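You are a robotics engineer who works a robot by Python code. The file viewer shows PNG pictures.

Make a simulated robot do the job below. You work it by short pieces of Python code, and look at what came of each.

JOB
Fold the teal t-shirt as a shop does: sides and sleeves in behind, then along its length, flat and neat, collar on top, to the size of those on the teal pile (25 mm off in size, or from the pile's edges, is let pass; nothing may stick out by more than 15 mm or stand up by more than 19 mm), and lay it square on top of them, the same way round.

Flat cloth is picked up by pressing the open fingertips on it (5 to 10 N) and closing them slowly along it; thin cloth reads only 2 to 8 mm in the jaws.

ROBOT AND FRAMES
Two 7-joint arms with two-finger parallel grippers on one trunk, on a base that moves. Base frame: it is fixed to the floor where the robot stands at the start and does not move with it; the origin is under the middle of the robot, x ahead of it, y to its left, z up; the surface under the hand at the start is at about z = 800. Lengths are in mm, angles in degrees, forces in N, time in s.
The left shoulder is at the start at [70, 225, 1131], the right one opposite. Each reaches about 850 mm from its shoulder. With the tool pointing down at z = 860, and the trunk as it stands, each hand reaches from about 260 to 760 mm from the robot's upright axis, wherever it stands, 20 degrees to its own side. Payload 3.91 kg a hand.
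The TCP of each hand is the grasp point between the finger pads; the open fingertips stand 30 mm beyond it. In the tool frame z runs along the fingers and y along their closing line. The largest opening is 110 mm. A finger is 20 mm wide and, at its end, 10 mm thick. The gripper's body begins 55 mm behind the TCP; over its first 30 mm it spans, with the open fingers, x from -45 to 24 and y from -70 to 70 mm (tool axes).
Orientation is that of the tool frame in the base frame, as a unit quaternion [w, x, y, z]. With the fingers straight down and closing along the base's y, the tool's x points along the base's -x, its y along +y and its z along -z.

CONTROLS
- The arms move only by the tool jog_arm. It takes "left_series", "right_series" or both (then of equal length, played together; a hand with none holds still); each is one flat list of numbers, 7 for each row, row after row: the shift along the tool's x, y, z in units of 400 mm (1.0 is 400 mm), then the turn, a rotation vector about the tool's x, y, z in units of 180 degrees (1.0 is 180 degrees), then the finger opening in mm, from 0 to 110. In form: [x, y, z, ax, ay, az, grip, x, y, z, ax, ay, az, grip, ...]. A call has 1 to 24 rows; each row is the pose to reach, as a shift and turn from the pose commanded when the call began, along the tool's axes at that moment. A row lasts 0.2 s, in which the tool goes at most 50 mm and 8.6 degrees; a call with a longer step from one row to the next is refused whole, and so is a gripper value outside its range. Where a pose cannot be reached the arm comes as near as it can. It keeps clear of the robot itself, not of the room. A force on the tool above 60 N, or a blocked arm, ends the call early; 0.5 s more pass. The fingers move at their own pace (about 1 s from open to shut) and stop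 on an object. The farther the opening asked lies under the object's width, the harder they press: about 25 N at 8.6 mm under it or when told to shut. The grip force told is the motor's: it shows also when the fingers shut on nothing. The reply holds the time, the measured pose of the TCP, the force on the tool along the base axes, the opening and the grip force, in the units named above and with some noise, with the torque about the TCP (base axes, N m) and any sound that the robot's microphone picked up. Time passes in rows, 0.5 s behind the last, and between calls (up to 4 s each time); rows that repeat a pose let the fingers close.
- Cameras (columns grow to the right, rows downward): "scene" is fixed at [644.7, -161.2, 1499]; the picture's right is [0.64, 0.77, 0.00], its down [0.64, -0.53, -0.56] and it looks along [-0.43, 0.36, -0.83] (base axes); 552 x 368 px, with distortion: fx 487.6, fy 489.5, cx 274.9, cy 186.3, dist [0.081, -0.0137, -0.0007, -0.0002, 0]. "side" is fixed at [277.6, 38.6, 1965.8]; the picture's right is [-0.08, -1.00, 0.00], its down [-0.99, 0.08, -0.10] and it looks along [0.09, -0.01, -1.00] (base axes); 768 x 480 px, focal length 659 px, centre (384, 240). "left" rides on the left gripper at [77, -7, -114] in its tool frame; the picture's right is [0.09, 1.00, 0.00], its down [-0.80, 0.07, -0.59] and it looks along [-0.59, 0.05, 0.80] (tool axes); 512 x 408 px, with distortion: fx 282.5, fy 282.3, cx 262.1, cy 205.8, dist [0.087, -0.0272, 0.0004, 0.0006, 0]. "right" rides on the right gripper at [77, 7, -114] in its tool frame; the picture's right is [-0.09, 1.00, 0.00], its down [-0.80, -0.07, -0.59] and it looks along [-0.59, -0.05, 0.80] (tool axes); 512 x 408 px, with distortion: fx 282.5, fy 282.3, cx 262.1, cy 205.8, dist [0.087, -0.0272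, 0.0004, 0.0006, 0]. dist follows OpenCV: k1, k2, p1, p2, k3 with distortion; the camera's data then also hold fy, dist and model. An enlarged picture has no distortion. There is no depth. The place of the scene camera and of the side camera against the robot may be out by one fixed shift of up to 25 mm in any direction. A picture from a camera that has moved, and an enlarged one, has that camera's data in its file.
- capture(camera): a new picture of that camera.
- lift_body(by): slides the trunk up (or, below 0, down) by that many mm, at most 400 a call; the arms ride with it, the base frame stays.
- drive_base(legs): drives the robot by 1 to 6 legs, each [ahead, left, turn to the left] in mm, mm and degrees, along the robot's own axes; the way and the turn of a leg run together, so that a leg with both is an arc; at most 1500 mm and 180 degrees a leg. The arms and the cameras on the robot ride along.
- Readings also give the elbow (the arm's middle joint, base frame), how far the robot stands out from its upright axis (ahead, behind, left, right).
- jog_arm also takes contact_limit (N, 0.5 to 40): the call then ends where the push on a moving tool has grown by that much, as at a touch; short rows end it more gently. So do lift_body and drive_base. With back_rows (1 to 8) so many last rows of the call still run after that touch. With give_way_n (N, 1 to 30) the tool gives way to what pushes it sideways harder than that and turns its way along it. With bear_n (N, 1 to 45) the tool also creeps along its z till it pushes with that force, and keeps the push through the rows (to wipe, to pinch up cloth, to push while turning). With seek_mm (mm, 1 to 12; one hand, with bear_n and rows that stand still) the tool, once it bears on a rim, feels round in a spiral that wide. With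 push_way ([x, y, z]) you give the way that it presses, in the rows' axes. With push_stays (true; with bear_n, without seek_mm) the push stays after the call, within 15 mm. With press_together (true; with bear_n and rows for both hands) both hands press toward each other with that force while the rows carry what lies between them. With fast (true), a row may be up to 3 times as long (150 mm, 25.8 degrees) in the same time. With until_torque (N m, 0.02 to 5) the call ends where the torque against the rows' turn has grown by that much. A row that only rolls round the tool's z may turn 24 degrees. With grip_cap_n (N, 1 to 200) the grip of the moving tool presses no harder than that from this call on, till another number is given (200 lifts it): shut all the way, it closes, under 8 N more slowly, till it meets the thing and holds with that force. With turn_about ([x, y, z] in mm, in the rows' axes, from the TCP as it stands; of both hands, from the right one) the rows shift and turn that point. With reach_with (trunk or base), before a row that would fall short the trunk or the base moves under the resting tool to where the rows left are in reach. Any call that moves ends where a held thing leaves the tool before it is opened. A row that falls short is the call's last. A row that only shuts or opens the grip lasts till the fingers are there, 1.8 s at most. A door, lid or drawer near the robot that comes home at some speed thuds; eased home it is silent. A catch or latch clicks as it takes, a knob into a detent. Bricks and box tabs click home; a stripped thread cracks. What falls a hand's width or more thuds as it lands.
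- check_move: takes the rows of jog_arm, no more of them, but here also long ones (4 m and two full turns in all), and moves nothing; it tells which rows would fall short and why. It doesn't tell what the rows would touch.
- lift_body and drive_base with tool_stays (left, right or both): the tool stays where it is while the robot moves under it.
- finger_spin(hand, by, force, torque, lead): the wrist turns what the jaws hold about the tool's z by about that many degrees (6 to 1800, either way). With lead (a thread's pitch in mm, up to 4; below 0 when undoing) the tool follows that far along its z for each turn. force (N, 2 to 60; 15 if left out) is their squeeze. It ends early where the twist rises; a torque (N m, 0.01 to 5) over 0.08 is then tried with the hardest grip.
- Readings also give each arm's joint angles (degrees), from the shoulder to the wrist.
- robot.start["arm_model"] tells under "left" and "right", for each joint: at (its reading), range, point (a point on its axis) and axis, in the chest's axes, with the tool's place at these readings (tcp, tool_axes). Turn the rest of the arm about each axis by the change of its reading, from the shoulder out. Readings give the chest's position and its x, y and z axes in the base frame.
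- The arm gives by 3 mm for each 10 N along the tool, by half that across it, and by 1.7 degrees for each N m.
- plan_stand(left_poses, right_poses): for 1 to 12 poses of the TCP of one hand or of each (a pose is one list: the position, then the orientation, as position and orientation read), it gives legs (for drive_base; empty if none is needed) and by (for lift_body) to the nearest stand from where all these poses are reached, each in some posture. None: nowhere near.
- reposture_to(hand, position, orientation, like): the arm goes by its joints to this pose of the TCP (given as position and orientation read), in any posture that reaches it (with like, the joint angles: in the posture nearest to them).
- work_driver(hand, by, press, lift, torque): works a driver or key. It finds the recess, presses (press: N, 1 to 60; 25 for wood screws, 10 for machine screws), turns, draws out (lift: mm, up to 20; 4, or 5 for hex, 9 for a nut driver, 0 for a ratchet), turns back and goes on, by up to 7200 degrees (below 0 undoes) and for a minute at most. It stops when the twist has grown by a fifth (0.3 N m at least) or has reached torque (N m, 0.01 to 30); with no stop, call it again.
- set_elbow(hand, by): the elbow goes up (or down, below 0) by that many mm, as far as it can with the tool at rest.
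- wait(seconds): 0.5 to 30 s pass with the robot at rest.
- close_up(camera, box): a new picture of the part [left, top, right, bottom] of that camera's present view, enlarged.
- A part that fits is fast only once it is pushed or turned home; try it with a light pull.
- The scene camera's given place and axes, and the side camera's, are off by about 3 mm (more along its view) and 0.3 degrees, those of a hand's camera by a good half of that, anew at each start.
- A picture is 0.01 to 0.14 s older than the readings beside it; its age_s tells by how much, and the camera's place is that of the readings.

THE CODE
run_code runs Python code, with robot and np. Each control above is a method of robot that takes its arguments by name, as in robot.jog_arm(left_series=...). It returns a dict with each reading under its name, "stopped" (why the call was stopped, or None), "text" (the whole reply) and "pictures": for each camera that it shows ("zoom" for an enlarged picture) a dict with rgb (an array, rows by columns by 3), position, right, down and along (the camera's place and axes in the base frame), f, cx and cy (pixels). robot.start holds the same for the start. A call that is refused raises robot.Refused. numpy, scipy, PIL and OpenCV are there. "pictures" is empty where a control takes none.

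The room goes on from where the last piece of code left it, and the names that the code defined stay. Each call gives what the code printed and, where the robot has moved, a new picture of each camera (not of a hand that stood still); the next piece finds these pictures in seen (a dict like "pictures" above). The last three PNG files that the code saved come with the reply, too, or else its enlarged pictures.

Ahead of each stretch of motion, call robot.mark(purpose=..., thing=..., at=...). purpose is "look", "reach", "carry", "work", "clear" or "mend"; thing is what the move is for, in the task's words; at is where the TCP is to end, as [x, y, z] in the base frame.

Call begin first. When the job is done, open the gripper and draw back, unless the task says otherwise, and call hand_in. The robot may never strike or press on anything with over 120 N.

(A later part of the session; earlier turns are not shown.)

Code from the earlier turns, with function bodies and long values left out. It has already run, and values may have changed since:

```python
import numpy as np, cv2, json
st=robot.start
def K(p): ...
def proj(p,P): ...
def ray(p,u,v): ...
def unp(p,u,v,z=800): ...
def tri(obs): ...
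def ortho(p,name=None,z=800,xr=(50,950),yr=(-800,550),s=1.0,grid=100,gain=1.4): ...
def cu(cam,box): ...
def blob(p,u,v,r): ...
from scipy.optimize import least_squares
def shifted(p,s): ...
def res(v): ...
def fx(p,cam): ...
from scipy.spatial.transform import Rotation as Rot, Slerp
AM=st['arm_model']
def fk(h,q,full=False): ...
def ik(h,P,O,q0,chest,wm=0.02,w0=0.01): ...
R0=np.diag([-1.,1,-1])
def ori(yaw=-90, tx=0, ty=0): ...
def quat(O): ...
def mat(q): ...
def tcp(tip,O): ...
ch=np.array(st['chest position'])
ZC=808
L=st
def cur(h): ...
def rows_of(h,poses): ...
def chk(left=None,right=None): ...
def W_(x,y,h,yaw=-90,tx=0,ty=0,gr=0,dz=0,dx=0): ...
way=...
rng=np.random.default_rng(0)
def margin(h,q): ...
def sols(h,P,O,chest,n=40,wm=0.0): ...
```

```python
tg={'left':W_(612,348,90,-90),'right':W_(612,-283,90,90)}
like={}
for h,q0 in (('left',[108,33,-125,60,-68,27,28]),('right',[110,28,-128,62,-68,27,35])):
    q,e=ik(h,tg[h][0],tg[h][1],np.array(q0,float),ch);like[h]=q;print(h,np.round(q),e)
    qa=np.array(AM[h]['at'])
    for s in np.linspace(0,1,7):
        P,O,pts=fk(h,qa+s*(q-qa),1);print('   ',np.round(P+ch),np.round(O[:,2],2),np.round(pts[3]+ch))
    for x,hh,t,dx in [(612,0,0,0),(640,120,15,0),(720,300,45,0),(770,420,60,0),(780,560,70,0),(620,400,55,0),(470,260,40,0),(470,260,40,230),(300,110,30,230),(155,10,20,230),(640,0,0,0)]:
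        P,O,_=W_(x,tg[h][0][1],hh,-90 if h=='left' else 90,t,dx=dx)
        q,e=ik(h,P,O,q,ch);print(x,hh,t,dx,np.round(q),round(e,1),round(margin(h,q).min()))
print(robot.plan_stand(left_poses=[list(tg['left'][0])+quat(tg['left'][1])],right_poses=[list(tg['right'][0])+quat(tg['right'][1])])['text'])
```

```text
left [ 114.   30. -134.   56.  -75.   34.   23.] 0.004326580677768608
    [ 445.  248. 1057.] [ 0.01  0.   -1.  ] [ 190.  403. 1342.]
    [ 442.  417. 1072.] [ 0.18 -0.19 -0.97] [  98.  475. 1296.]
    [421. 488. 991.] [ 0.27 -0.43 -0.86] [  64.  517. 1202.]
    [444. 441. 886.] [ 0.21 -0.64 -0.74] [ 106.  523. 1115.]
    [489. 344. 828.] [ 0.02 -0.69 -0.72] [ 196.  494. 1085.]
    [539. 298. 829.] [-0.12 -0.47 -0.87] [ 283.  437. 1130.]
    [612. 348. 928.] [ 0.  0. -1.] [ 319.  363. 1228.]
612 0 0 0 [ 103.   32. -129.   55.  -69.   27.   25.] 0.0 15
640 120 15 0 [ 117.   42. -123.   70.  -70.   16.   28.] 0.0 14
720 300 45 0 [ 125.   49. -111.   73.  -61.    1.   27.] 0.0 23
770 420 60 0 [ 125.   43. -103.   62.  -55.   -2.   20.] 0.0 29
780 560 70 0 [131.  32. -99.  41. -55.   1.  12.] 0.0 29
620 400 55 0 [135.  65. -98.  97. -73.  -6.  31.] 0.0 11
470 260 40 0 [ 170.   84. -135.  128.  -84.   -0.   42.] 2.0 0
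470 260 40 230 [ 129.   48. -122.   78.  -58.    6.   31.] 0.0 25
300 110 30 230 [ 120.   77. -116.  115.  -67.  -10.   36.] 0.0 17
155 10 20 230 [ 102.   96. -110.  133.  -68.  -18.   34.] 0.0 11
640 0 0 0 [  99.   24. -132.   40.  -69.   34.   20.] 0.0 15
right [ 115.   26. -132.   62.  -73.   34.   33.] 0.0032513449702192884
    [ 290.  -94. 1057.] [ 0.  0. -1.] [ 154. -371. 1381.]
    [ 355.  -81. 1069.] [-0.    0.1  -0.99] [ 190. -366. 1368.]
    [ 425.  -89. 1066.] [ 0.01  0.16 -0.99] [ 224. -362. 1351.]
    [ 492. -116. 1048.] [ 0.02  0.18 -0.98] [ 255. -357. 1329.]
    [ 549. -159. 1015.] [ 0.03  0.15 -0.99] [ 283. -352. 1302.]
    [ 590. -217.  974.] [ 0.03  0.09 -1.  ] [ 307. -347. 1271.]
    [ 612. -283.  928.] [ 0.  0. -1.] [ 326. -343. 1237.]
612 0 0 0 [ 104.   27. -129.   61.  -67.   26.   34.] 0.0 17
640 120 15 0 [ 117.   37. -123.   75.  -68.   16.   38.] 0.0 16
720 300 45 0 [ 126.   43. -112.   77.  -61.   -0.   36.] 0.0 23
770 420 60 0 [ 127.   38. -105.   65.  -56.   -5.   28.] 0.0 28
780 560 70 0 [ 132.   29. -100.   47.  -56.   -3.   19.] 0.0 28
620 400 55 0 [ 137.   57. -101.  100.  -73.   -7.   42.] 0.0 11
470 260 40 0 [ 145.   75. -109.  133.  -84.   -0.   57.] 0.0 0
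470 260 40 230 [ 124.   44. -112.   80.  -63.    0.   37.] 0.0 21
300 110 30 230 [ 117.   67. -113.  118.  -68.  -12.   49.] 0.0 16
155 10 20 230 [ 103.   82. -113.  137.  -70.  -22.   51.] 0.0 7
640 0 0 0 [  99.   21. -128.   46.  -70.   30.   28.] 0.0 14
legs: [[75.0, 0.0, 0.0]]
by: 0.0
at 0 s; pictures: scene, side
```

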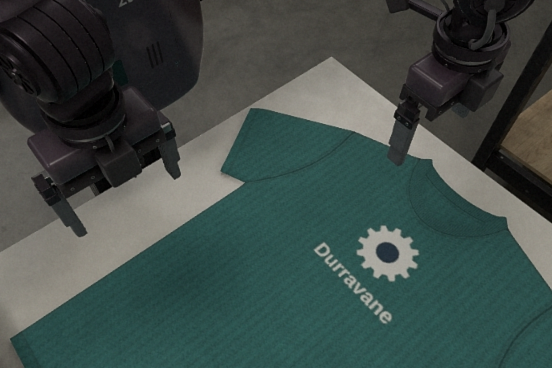

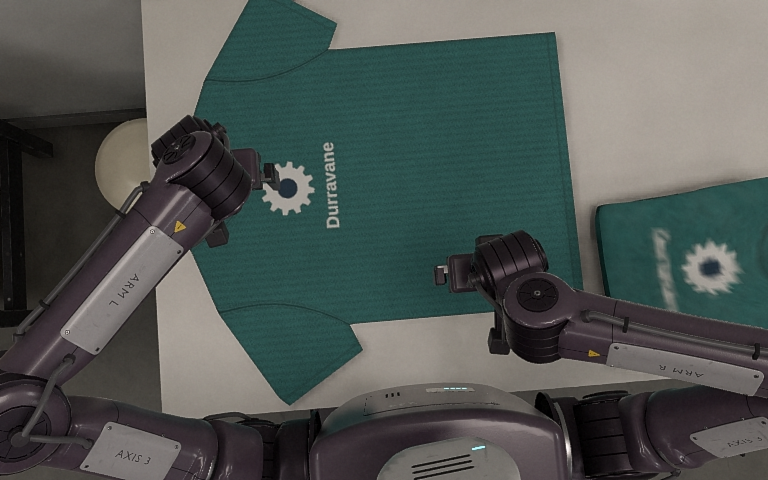

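```python
def show(r):
    global L
    L={**L,**r}
    print('t',r.get('time'),'stopped',r.get('stopped'))
    for h in('left','right'):
        if h+'_position' in r:
            P,O=cur(h);print(' ',h,'tip',np.round(P+30*O[:,2],1),'z',np.round(O[:,2],2),'F',r[h+'_ft_force'],'w',r[h+'_width'],r[h+'_grasp_force'],'q',np.round(r[h+'_joint angles']))
    print('  base',r.get('robot x, y, heading'),'chest',r.get('chest position'),{k:v for k,v in r.items() if 'sound' in k or 'mean' in k})
    return r
for h,y,yaw,hh in (('right',-283,90,120),('left',348,-90,180)):
    P,O,_=W_(600,y,hh,yaw)
    q,e=ik(h,P,O,like[h],ch);print(np.round(q),e)
    robot.mark(purpose='reach',thing='teal t-shirt',at=[float(x) for x in P])
    r=show(robot.reposture_to(hand=h,position=[float(x) for x in P],orientation=quat(O),like=[float(x) for x in q]))
print(r['text'])
```

```text
[ 120.   27. -135.   66.  -74.   36.   34.] 0.002526186286851137
t 5.1 stopped None
  left tip [ 448.   248.1 1023.9] z [ 0.  0. -1.] F [1.2, 0.2, -0.4] w 110.0 0.0 q [-26. 141.  41. 109. -75.  42. 144.]
  right tip [ 599.8 -283.1  927.6] z [-0. -0. -1.] F [-0.1, 1.6, 1.0] w 110.0 0.0 q [ 122.   28. -134.   68.  -74.   36.   34.]
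  base [2.9, 1.2, 0.0] chest [4.9, 0.1, 1131.4] {}
[ 126.   26. -143.   57.  -80.   46.   20.] 0.00615807981918778
t 11.8 stopped None
  left tip [599.8 348.  987.6] z [-0.  0. -1.] F [-0.3, -0.7, -1.0] w 110.0 0.1 q [ 127.   27. -142.   59.  -81.   44.   20.]
  right tip [ 599.9 -282.8  928.3] z [-0.  0. -1.] F [-1.0, 1.6, 0.9] w 110.0 0.1 q [ 122.   28. -134.   68.  -74.   36.   35.]
  base [2.9, 1.2, 0.0] chest [5.8, 0.2, 1131.5] {}
time: 11.8
left_position: [599.9, 348.0, 1017.6]
left_orientation: [-0.001, 0.707, 0.707, -0.001]
left_ft_force: [-0.3, -0.7, -1.0]
left_wrist_torque: [-0.03, -0.01, -0.05]
left_width: 110.0
left_grasp_force: 0.1
left_joint angles: [127.2, 27.3, -142.2, 59.0, -80.6, 44.2, 20.1]
left_elbow: [296.0, 351.0, 1284.0]
right_position: [599.9, -282.8, 958.3]
right_orientation: [0.0, 0.708, -0.706, -0.001]
right_ft_force: [-1.0, 1.6, 0.9]
right_wrist_torque: [-0.4, -0.02, -0.02]
right_width: 110.0
right_grasp_force: 0.1
right_joint angles: [121.8, 27.8, -134.4, 68.5, -74.1, 35.9, 34.6]
right_elbow: [309.0, -352.0, 1263.0]
trunk travel left (down, up): [-626.0, 314.0]
robot x, y, heading: [2.9, 1.2, 0.0]
stands out: [670.0, 260.0, 450.0, 430.0]
chest position: [5.8, 0.2, 1131.5]
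chest axes: [[1.0, 0.0, -0.0051], [0.0, 1.0, -0.0002], [0.0051, 0.0002, 1.0]]
at 12 s; pictures: scene, right, left, side
```

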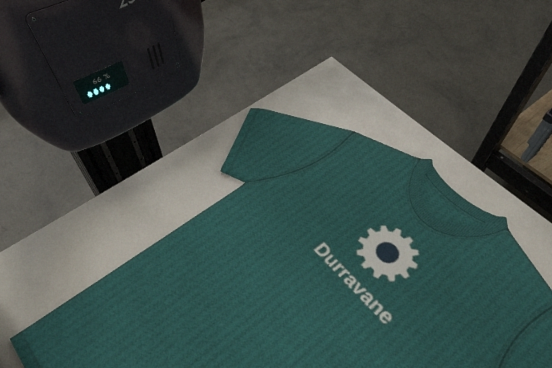

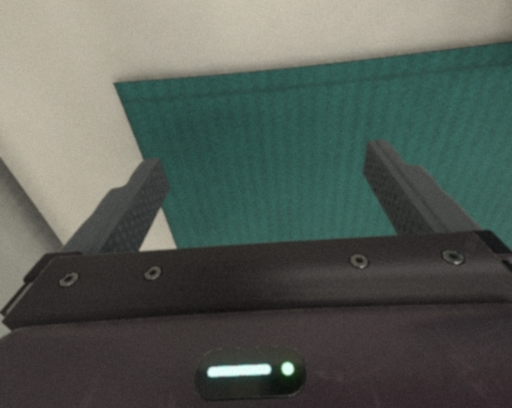

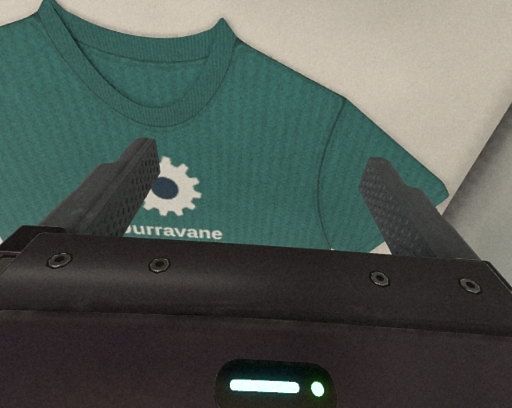

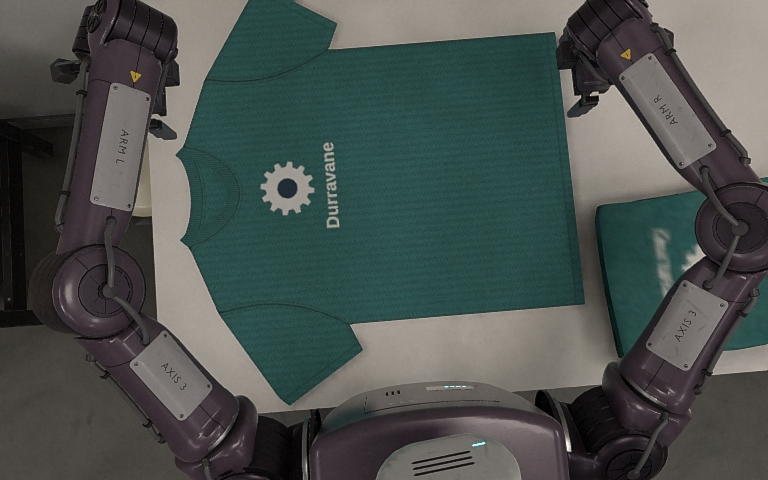

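```python
zp2=fx(cu('side',[580,170,768,380]),'side')
ortho(zp2,'a.png',z=848,xr=(80,480),yr=(-680,-280),s=2,grid=50)
ortho(seen['left'],'b.png',z=809,xr=(350,920),yr=(100,460),s=1.5,grid=50)
ortho(seen['right'],'c.png',z=809,xr=(450,920),yr=(-400,-100),s=1.5,grid=50)
```

```text
at 12 s; pictures: a.png, b.png, c.png
```

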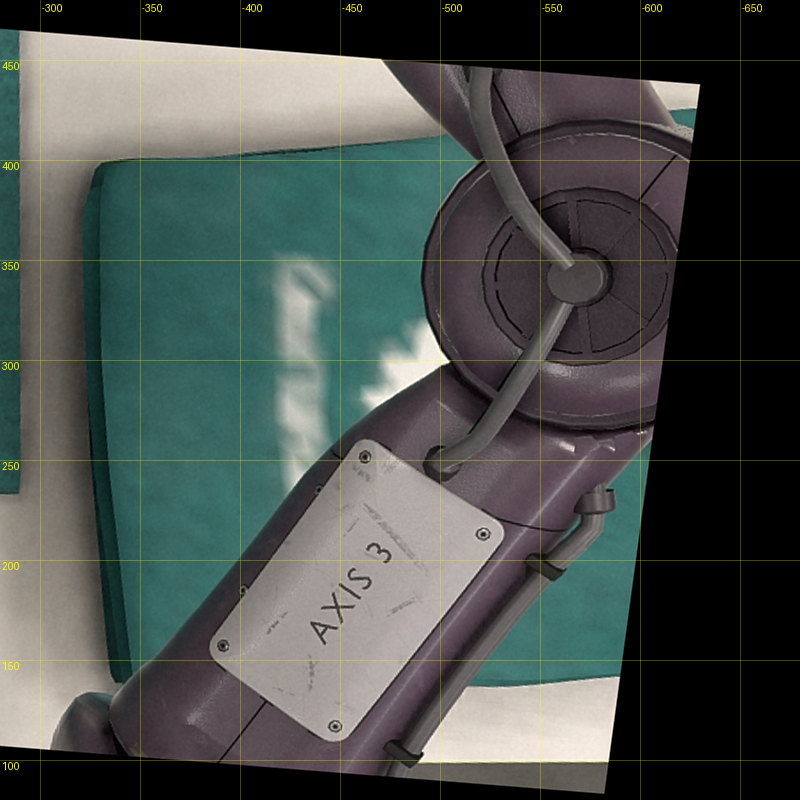

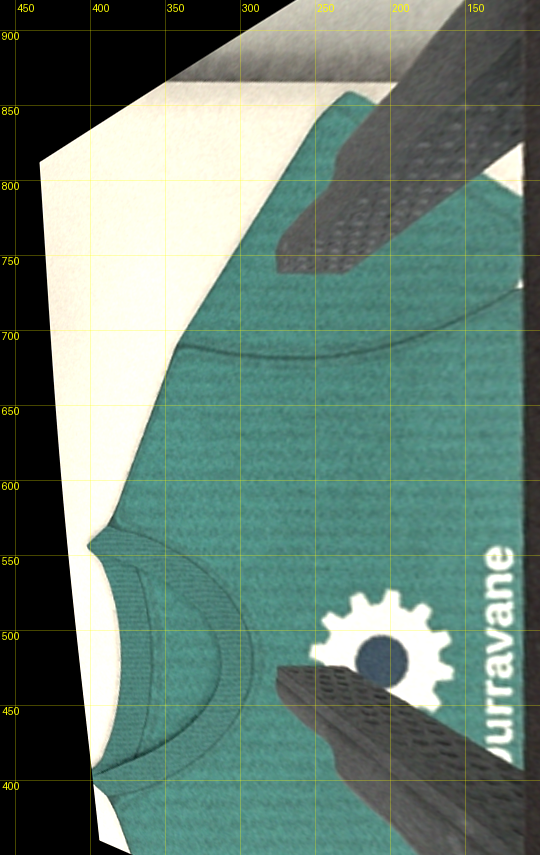

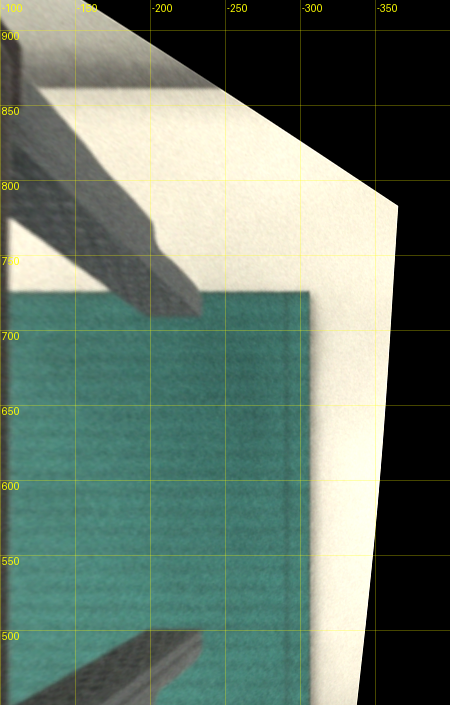

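```python
from scipy.interpolate import PchipInterpolator
def dense(keys,step=45,astep=7.5,ease=True,nmin=1):
    # keys: {hand:[(P,O,grip),...]} same length; smooth path from the present pose through the keys
    hs=list(keys);K_={h:[(*cur(h),G[h])]+list(keys[h]) for h in hs};n=len(K_[hs[0]])
    seg=[max(max(np.linalg.norm(K_[h][i+1][0]-K_[h][i][0])/step,np.degrees(Rot.from_matrix(K_[h][i][1].T@K_[h][i+1][1]).magnitude())/astep,0.05) for h in hs) for i in range(n-1)]
    s=np.r_[0,np.cumsum(seg)]
    N=max(nmin,int(np.ceil(s[-1])))
    while True:
        u=np.arange(1,N+1)/N
        if ease and N>3:
            w=np.ones(N);w[0]=.55;w[-1]=.4;w[-2]=.75;u=np.cumsum(w)/w.sum()
        t=np.clip(u*s[-1],0,s[-1]);out={};ok=True
        for h in hs:
            Ps=PchipInterpolator(s,np.array([k[0] for k in K_[h]]))(t)
            Os=Slerp(s,Rot.from_matrix(np.array([k[1] for k in K_[h]])))(t).as_matrix()
            gs=np.interp(t,s,[k[2] for k in K_[h]])
            out[h]=list(zip(Ps,Os,gs));pp=[K_[h][0]]+out[h]
            for A,B in zip(pp,pp[1:]):
                if np.linalg.norm(A[0]-B[0])>min(49,step*1.1) or np.degrees(Rot.from_matrix(A[1].T@B[1]).magnitude())>8.4: ok=False
        if ok: return out
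        N+=1
G={'left':110.,'right':110.}
def play(D,**kw):
    n=len(next(iter(D.values())));parts=int(np.ceil(n/24));m=int(np.ceil(n/parts))
    for i in range(0,n,m):
        r=show(robot.jog_arm(**{h+'_series':rows_of(h,D[h][i:i+m]) for h in D},**kw))
        for h in D: G[h]=float(D[h][i:i+m][-1][2])
        if r['stopped']: print(r['text']);break
    return r
def go(step=45,astep=7.5,nmin=1,opts={},**keys): return play(dense(keys,step,astep,nmin=nmin),**opts)
def still(hs,grips,**kw):
    r=show(robot.jog_arm(**{h+'_series':[float(x) for gr in grips for x in [0,0,0,0,0,0,gr]] for h in hs},**kw))
    for h in hs: G[h]=float(grips[-1])
    return r
def mark(p,t,at): robot.mark(purpose=p,thing=t,at=[float(x) for x in at])
YL,YR=350,-286
mark('reach','teal t-shirt',W_(615,YL,0)[0])
go(step=35,left=[W_(615,YL,40,-90,gr=50),W_(615,YL,6,-90,gr=50)],right=[W_(615,YR,35,90,gr=50),W_(615,YR,6,90,gr=50)])
r=still(('left','right'),[50]*6,bear_n=7);print(r['text'])
```

```text
t 13.5 stopped None
  left tip [616.  349.5 814.3] z [ 0. -0. -1.] F [0.4, -0.7, -1.4] w 50.4 0.0 q [ 105.   33. -130.   57.  -69.   27.   25.]
  right tip [ 615.7 -286.2  813.4] z [ 0.  0. -1.] F [-0.4, 1.2, 0.4] w 49.6 0.1 q [ 105.   28. -128.   62.  -68.   26.   34.]
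  base [2.9, 1.2, 0.0] chest [6.3, 0.1, 1131.3] {}
t 15.0 stopped None
  left tip [615.7 349.5 802.2] z [ 0. -0. -1.] F [1.1, 1.2, 7.2] w 50.4 0.0 q [ 103.   32. -130.   56.  -68.   27.   25.]
  right tip [ 615.5 -286.4  802.5] z [ 0.  0. -1.] F [0.4, 0.3, 6.2] w 49.6 0.0 q [ 103.   28. -128.   61.  -67.   25.   34.]
  base [2.9, 1.2, 0.0] chest [4.4, 0.2, 1131.5] {'left_mean force': [0.8, 0.1, 2.12], 'right_mean force': [0.34, 0.7, 2.06]}
time: 15.0
left_position: [615.7, 349.6, 832.2]
left_orientation: [0.002, 0.708, 0.706, -0.001]
left_ft_force: [1.1, 1.2, 7.2]
left_mean force: [0.8, 0.1, 2.12]
left_wrist_torque: [0.06, 0.34, 0.07]
left_width: 50.4
left_grasp_force: 0.0
left_joint angles: [102.8, 32.1, -129.7, 55.6, -67.6, 27.2, 25.1]
left_elbow: [329.0, 371.0, 1177.0]
right_position: [615.5, -286.5, 832.5]
right_orientation: [0.002, -0.706, 0.708, 0.001]
right_ft_force: [0.4, 0.3, 6.2]
right_mean force: [0.34, 0.7, 2.06]
right_wrist_torque: [-0.21, -0.02, 0.27]
right_width: 49.6
right_grasp_force: 0.0
right_joint angles: [103.4, 28.1, -128.0, 60.6, -67.0, 25.4, 34.0]
right_elbow: [338.0, -352.0, 1183.0]
left joints allow a turn about the tool's z of: [200.0, -160.0]
right joints allow a turn about the tool's z of: [150.0, -210.0]
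trunk travel left (down, up): [-626.0, 314.0]
robot x, y, heading: [2.9, 1.2, 0.0]
stands out: [670.0, 260.0, 450.0, 430.0]
chest position: [4.4, 0.2, 1131.5]
chest axes: [[1.0, 0.0, -0.0038], [0.0, 1.0, -0.0001], [0.0038, 0.0001, 1.0]]
at 15 s; pictures: scene, right, left, side
```

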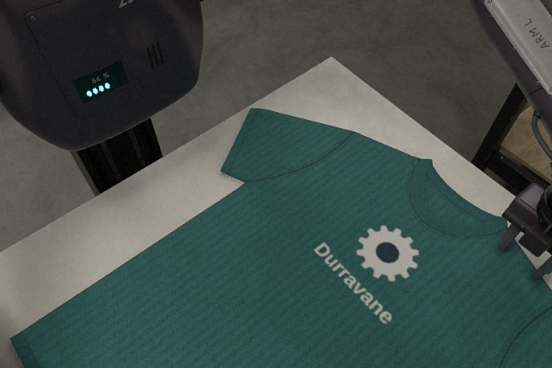

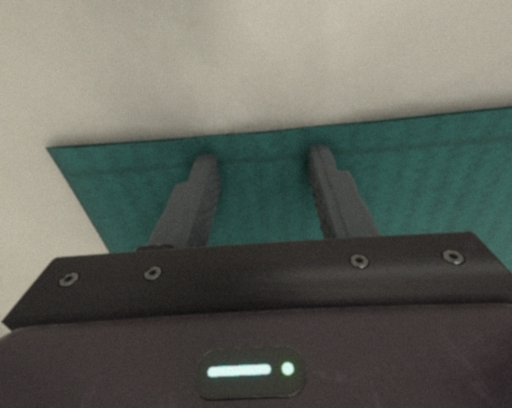

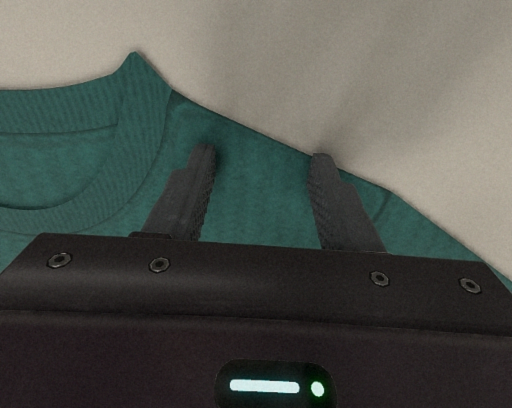

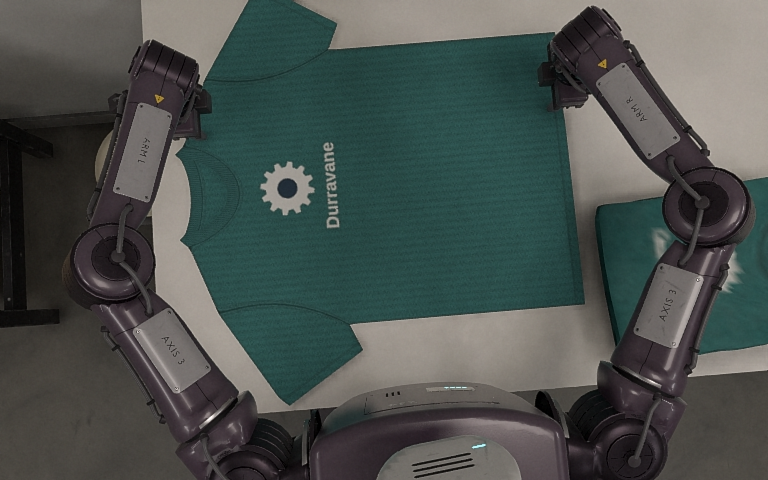

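```python
mark('work','teal t-shirt',cur('left')[0])
r=still(('left','right'),[44,38,32,26,20,14,7,0,0,0],bear_n=7)
a=cu('left',[150,60,380,240]);b=cu('right',[150,60,380,240])
```

```text
t 25.1 stopped None
  left tip [615.3 348.8 802.3] z [ 0.01 -0.   -1.  ] F [1.5, -0.4, 4.8] w 3.6 25.1 q [ 103.   32. -129.   56.  -68.   26.   26.]
  right tip [ 616.  -285.9  802.4] z [ 0.01  0.   -1.  ] F [-1.3, -0.2, 8.9] w 3.9 24.8 q [ 103.   28. -128.   60.  -67.   25.   34.]
  base [2.9, 1.2, 0.0] chest [4.1, -0.0, 1131.3] {'left_mean force': [0.24, 0.33, 6.91], 'right_mean force': [0.12, 0.45, 7.01]}
at 26 s; pictures: scene, right, left, side, 023_zoom.png, 024_zoom.png
```

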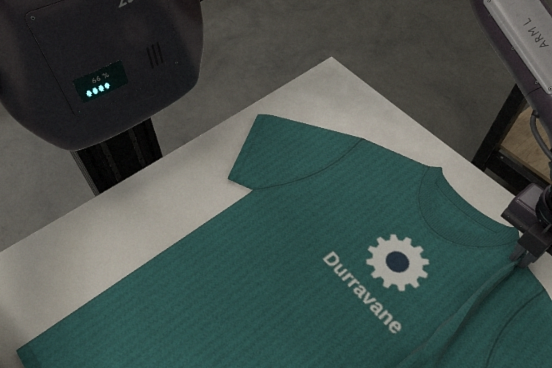

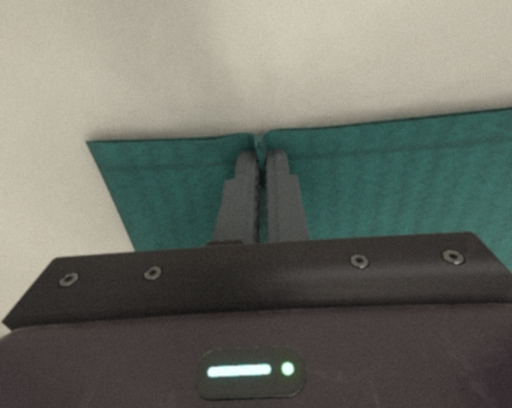

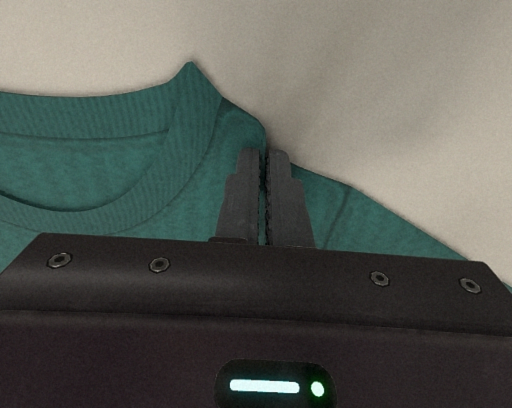

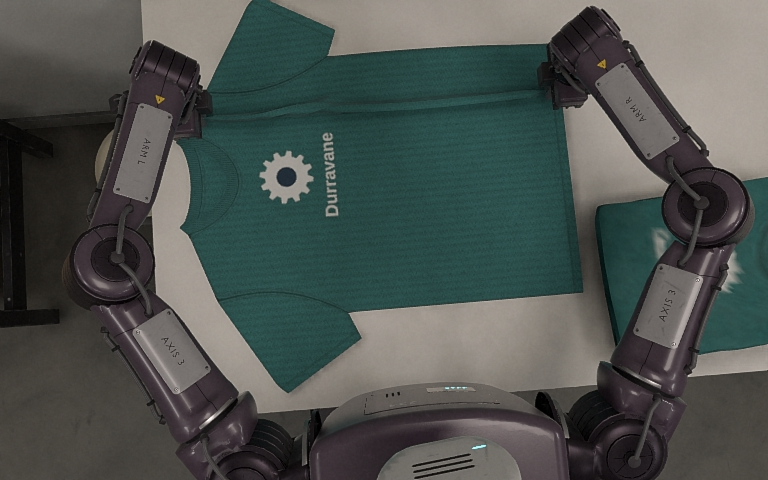

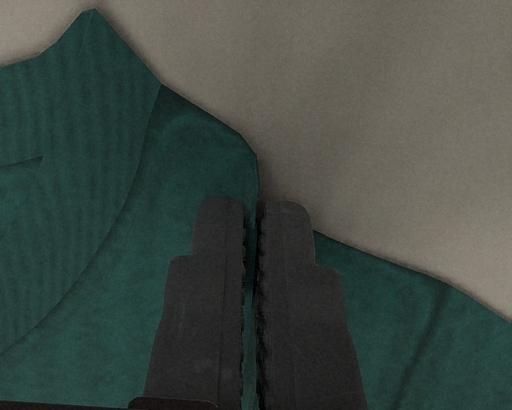

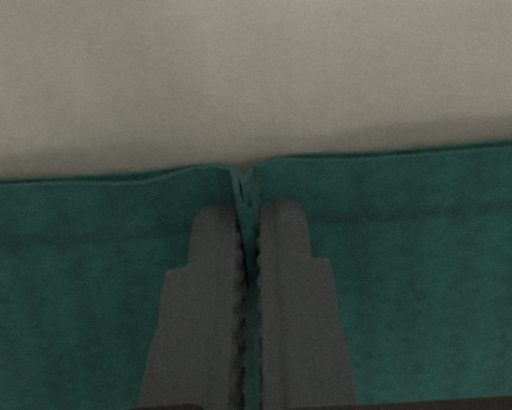

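```python
ZC=802
def pair(way,yl,yr,gr=0): 
    return dict(left=[W_(w[0],yl,w[1],-90,w[2],gr=gr,dx=(w[3] if len(w)>3 else 0)) for w in way],right=[W_(w[0],yr,w[1],90,w[2],gr=gr,dx=(w[3] if len(w)>3 else 0)) for w in way])
YL,YR=351,-288
way=[(620,50,0),(650,160,15),(715,300,40),(760,430,60),(775,565,70),(680,470,60),(590,390,50),(520,320,42),(520,320,42,230),(400,210,35,230),(300,115,28,230),(200,25,20,230),(155,8,20,230)]
chk(**pair(way,YL,YR))
mark('work','teal t-shirt',W_(715,YL,300,-90,40)[0])
go(step=30,**pair(way[:3],YL,YR));
```

```text
every row is in reach
t 34.5 stopped None
  left tip [ 715.9  351.4 1097.3] z [ 0.64 -0.   -0.77] F [2.8, -1.9, -1.6] w 3.6 24.6 q [ 130.   45. -120.   71.  -61.   10.   29.]
  right tip [ 715.5 -287.8 1098.5] z [ 0.64  0.   -0.77] F [2.7, 0.9, 0.2] w 3.9 25.1 q [ 130.   40. -119.   75.  -62.    7.   37.]
  base [2.9, 1.2, 0.0] chest [5.6, 0.2, 1131.2] {}
at 35 s; pictures: scene, right, left, side
```

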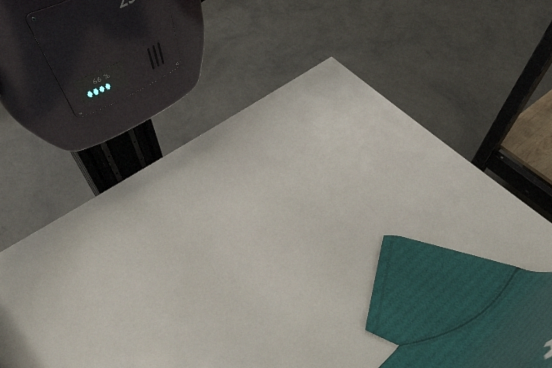

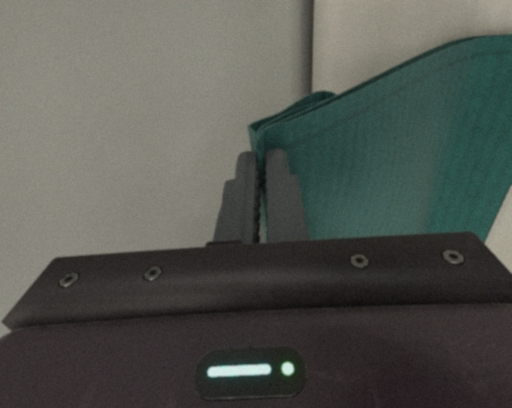

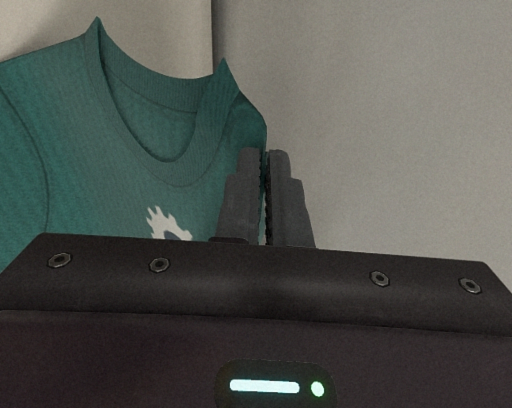

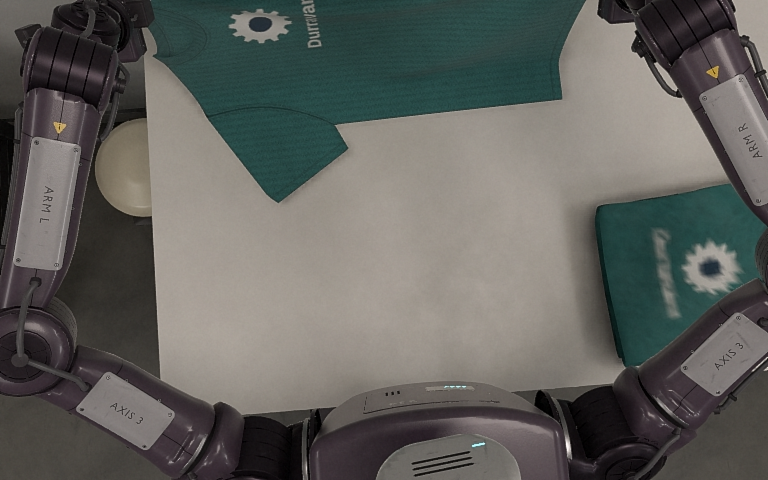

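```python
mark('work','teal t-shirt',W_(765,YL,555,-90,65)[0])
go(step=30,**pair([(750,430,55),(765,555,65)],YL,YR));
```

```text
t 37.8 stopped None
  left tip [ 765.8  350.2 1356.9] z [ 0.91  0.01 -0.42] F [2.1, 0.4, 0.3] w 3.6 25.0 q [ 139.   31. -116.   45.  -55.   12.   21.]
  right tip [ 765.3 -289.  1357.2] z [ 0.91 -0.01 -0.42] F [4.4, 1.2, -0.4] w 3.9 24.8 q [ 140.   28. -117.   51.  -55.    9.   29.]
  base [2.9, 1.2, 0.0] chest [5.6, 0.2, 1130.9] {}
at 38 s; pictures: scene, right, left, side
```

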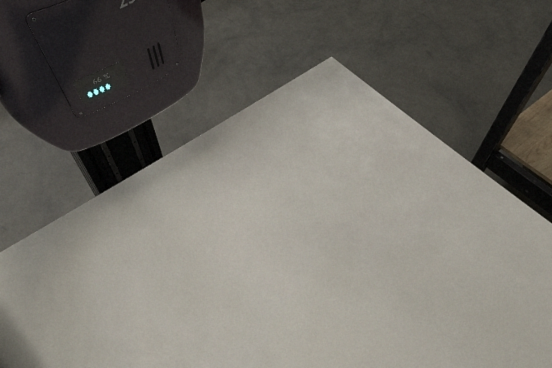

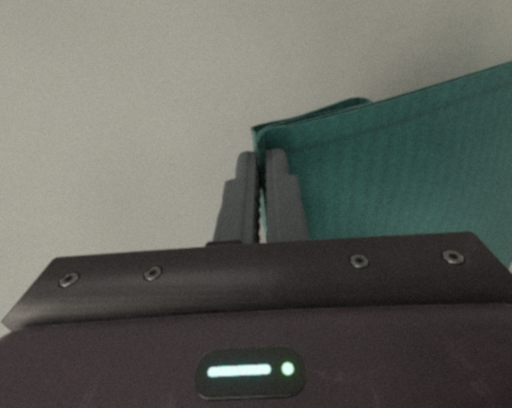

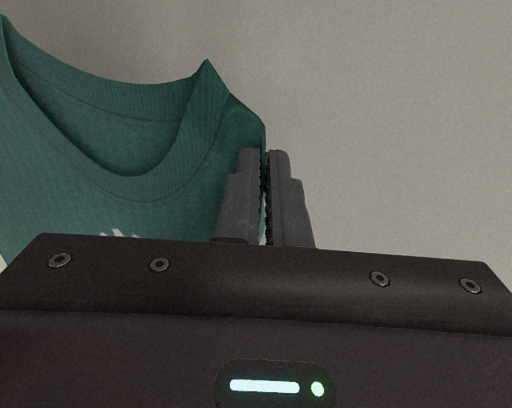

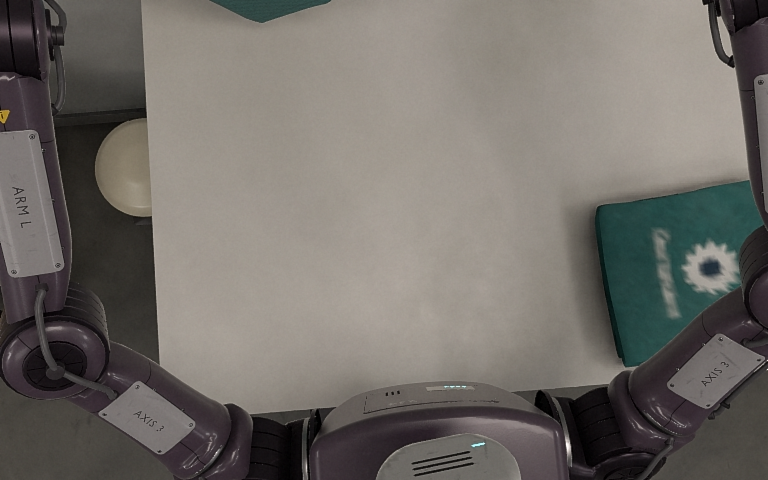

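```python
S=fx(seen['side'],'side')
print([np.round(unp(S,262,22,z)) for z in(802,830,860)])
mark('work','teal t-shirt',W_(510,YL,320,-90,42)[0])
go(step=25,**pair([(705,495,60),(610,410,52),(510,320,42)],YL,YR));
```

```text
[array([793., 233., 802.]), array([780., 228., 830.]), array([766., 224., 860.])]
t 42.6 stopped None
  left tip [ 509.   352.6 1122.9] z [ 0.67 -0.   -0.74] F [2.6, -0.6, -0.2] w 3.6 25.6 q [ 153.   77. -114.  117.  -84.    2.   39.]
  right tip [ 508. -287. 1123.] z [ 0.67  0.01 -0.74] F [3.3, 2.2, -1.4] w 3.7 25.2 q [ 152.   68. -114.  122.  -82.    4.   53.]
  base [2.9, 1.2, 0.0] chest [3.3, 0.2, 1131.9] {}
at 43 s; pictures: scene, right, left, side
```

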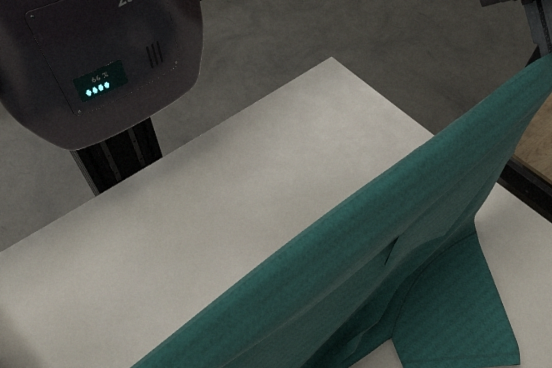

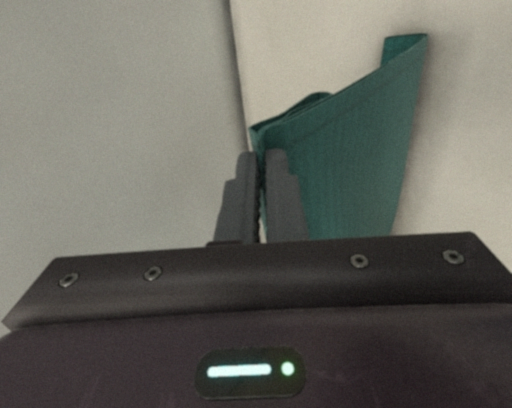

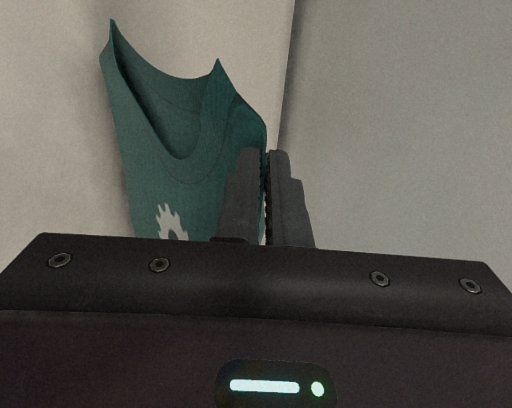

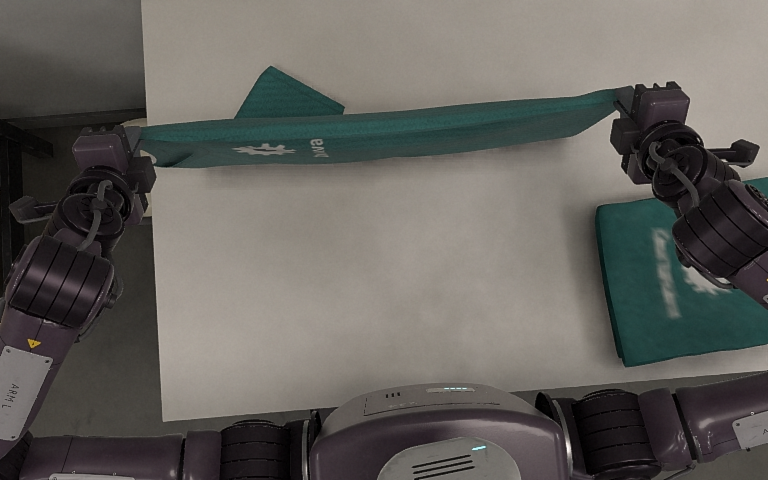

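```python
mark('work','teal t-shirt',cur('left')[0])
r=show(robot.drive_base(legs=[[-220,0,0]],tool_stays='both'))
print(r['text'])
way=[(400,215,35),(300,120,28),(205,35,22),(160,10,20)]
chk(**pair(way,YL,YR));
```

```text
t 48.8 stopped None
  left tip [ 510.5  352.9 1123.5] z [ 0.67 -0.   -0.74] F [2.0, -1.1, -1.4] w 3.6 24.4 q [ 131.   42. -120.   67.  -60.   11.   27.]
  right tip [ 509.  -286.8 1122.4] z [ 0.67  0.   -0.74] F [2.3, 0.9, -0.6] w 3.7 25.5 q [ 131.   38. -120.   71.  -61.    9.   36.]
  base [-217.1, -2.0, 0.0] chest [-213.8, 0.2, 1130.4] {}
time: 48.8
left_position: [490.4, 352.9, 1145.8]
left_orientation: [0.253, 0.663, 0.657, 0.255]
left_ft_force: [2.0, -1.1, -1.4]
left_wrist_torque: [0.05, 0.04, 0.14]
left_width: 3.6
left_grasp_force: 24.4
left_joint angles: [130.9, 42.2, -120.2, 66.6, -60.5, 10.9, 27.1]
left_elbow: [34.0, 414.0, 1276.0]
right_position: [489.0, -286.9, 1144.7]
right_orientation: [-0.254, 0.661, -0.66, 0.251]
right_ft_force: [2.3, 0.9, -0.6]
right_wrist_torque: [-0.25, 0.26, -0.16]
right_width: 3.7
right_grasp_force: 25.5
right_joint angles: [131.3, 37.5, -119.6, 71.2, -60.8, 8.9, 36.2]
right_elbow: [44.0, -394.0, 1287.0]
trunk travel left (down, up): [-626.0, 314.0]
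robot x, y, heading: [-217.1, -2.0, 0.0]
stands out: [740.0, 260.0, 490.0, 470.0]
chest position: [-213.8, 0.2, 1130.4]
chest axes: [[1.0, 0.0007, -0.0048], [-0.0007, 1.0, -0.0002], [0.0048, 0.0002, 1.0]]
every row is in reach
at 49 s; pictures: scene, side
```

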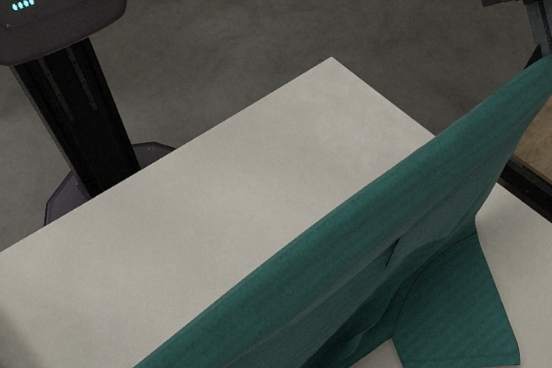

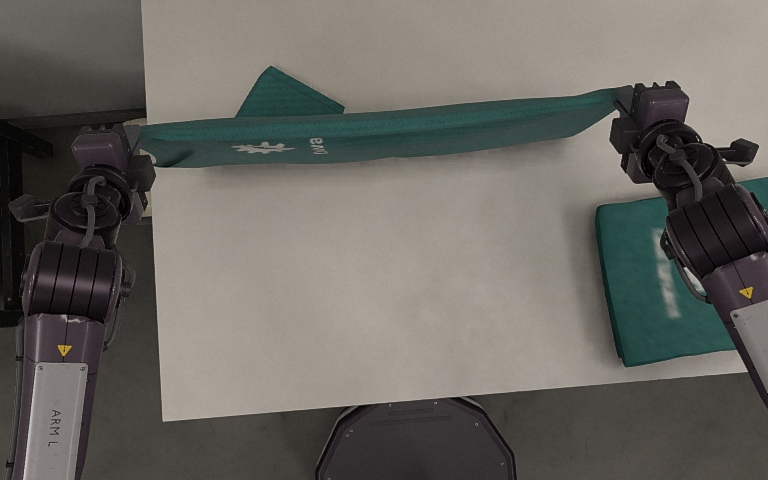

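```python
mark('work','teal t-shirt',W_(170,YL,12,-90,25)[0])
go(step=20,**pair([(400,215,36),(300,120,31),(205,35,27),(170,12,25)],YL,YR));
ortho(fx(robot.capture(camera='side')['pictures']['side'],'side'),'a.png',z=809)
```

```text
t 55.0 stopped None
  left tip [170.  350.4 814.4] z [ 0.43  0.   -0.91] F [2.4, -0.9, -0.4] w 3.5 24.9 q [ 113.  102. -122.  135.  -64.  -23.   28.]
  right tip [ 171.2 -287.1  813. ] z [ 0.43 -0.   -0.9 ] F [1.6, 0.5, 1.2] w 3.6 24.9 q [ 110.   87. -123.  140.  -63.  -28.   45.]
  base [-217.0, -2.0, 0.0] chest [-216.7, 0.1, 1130.0] {}
at 55 s; pictures: scene, right, left, side, a.png
```

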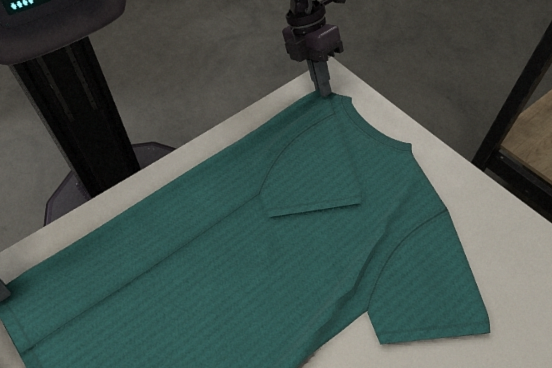

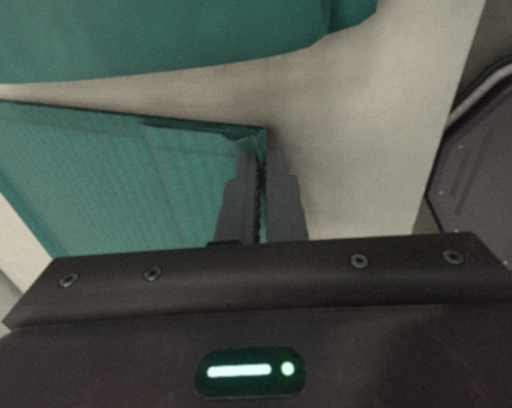

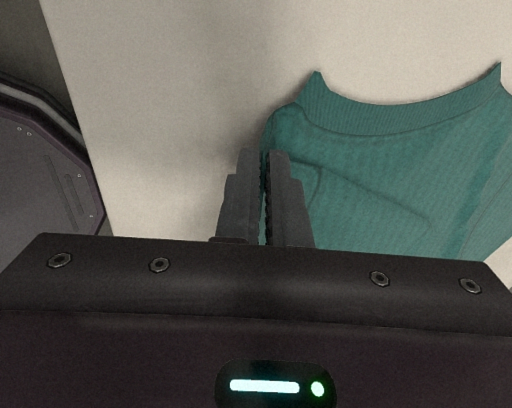

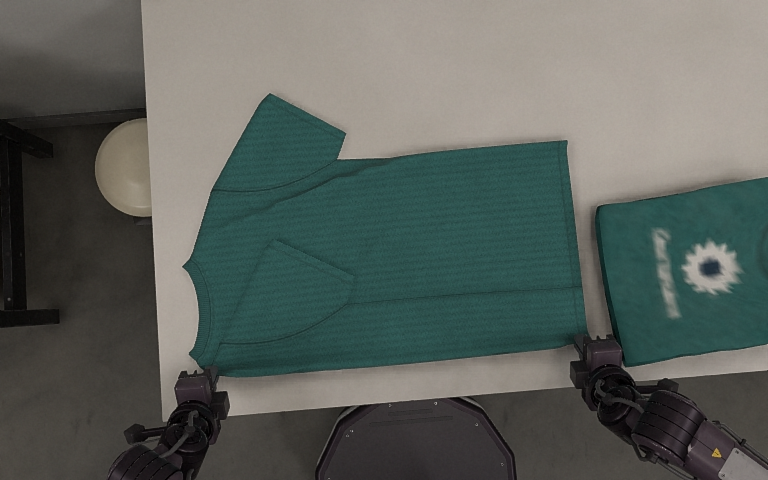

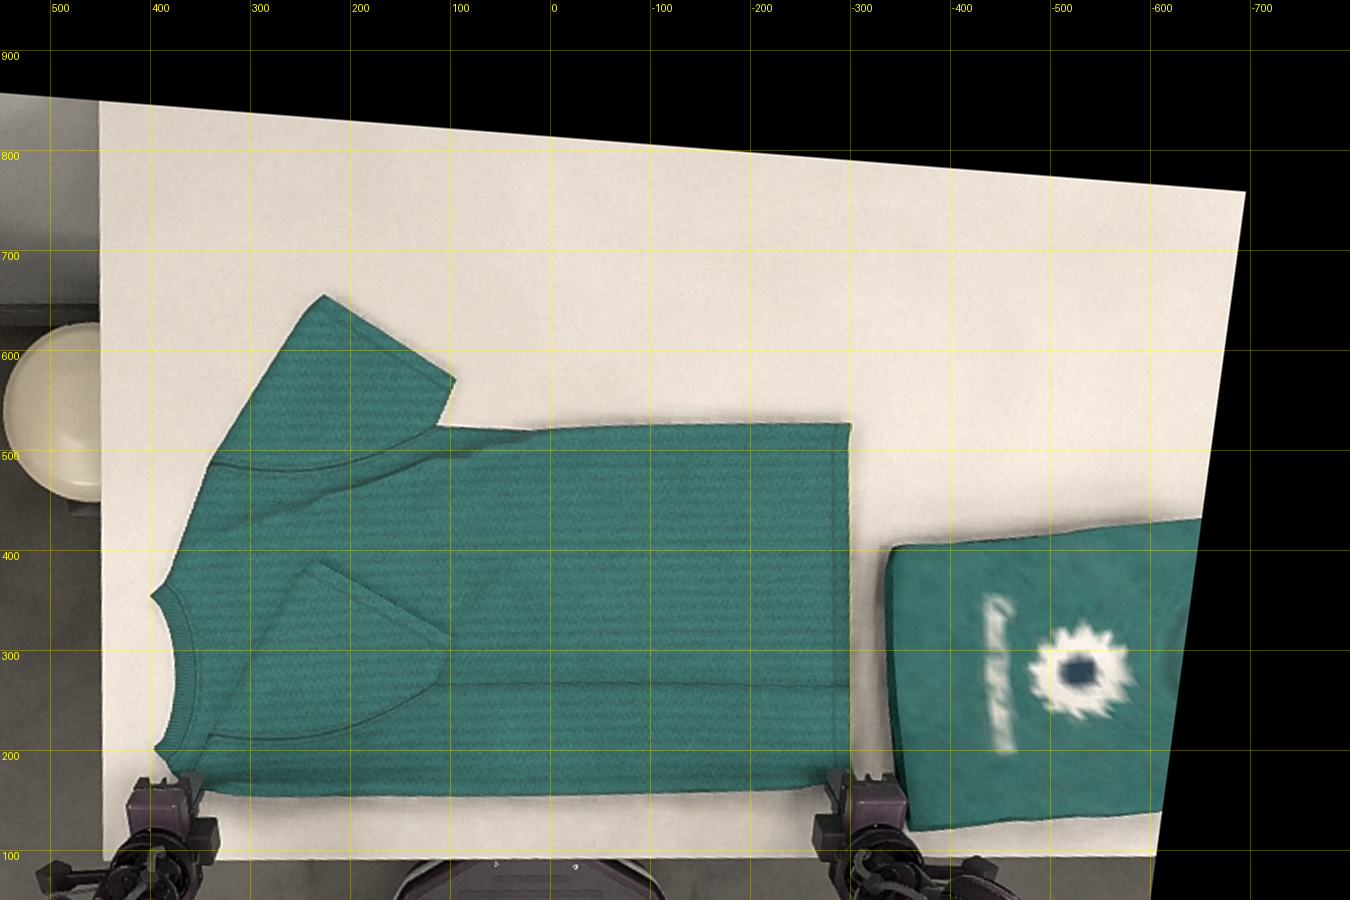

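```python
mark('clear','teal t-shirt',W_(160,YL,85,-90,12)[0])
still(('left','right'),[20])
go(step=22,**pair([(152,40,24),(160,85,12)],YL,YR,gr=30));
def top(name='a.png',z=809,box=None,**k):
    p=fx(cu('side',box) if box else robot.capture(camera='side')['pictures']['side'],'side');ortho(p,name,z=z,**k);return p
top(xr=(80,720),yr=(-380,450),s=1.5,grid=50);
b=cu('scene',[200,70,520,360])
```

```text
t 55.8 stopped None
  left tip [169.4 350.5 813.7] z [ 0.43  0.   -0.91] F [1.8, -0.7, -0.4] w 19.5 0.0 q [ 113.  102. -122.  135.  -64.  -23.   27.]
  right tip [ 170.7 -287.4  812.9] z [ 0.43 -0.   -0.9 ] F [1.5, 0.9, 0.4] w 19.6 0.1 q [ 110.   88. -123.  140.  -63.  -28.   45.]
  base [-217.0, -2.0, 0.0] chest [-216.8, 0.2, 1130.0] {'left_mean force': [2.12, -0.92, -0.41], 'right_mean force': [1.54, 0.69, 0.89]}
t 60.7 stopped None
  left tip [160.6 350.3 885.8] z [ 0.2  -0.   -0.98] F [2.0, -0.9, 0.0] w 30.5 0.1 q [  2. 120.  -7. 134. -56.  10.  47.]
  right tip [ 160.2 -288.3  887. ] z [ 0.21  0.   -0.98] F [-0.1, 1.3, 0.4] w 29.6 0.1 q [ 127.   78. -119.  136.  -83.    1.   57.]
  base [-217.0, -2.0, 0.0] chest [-216.3, 0.1, 1130.6] {}
at 61 s; pictures: scene, right, left, side, a.png
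```

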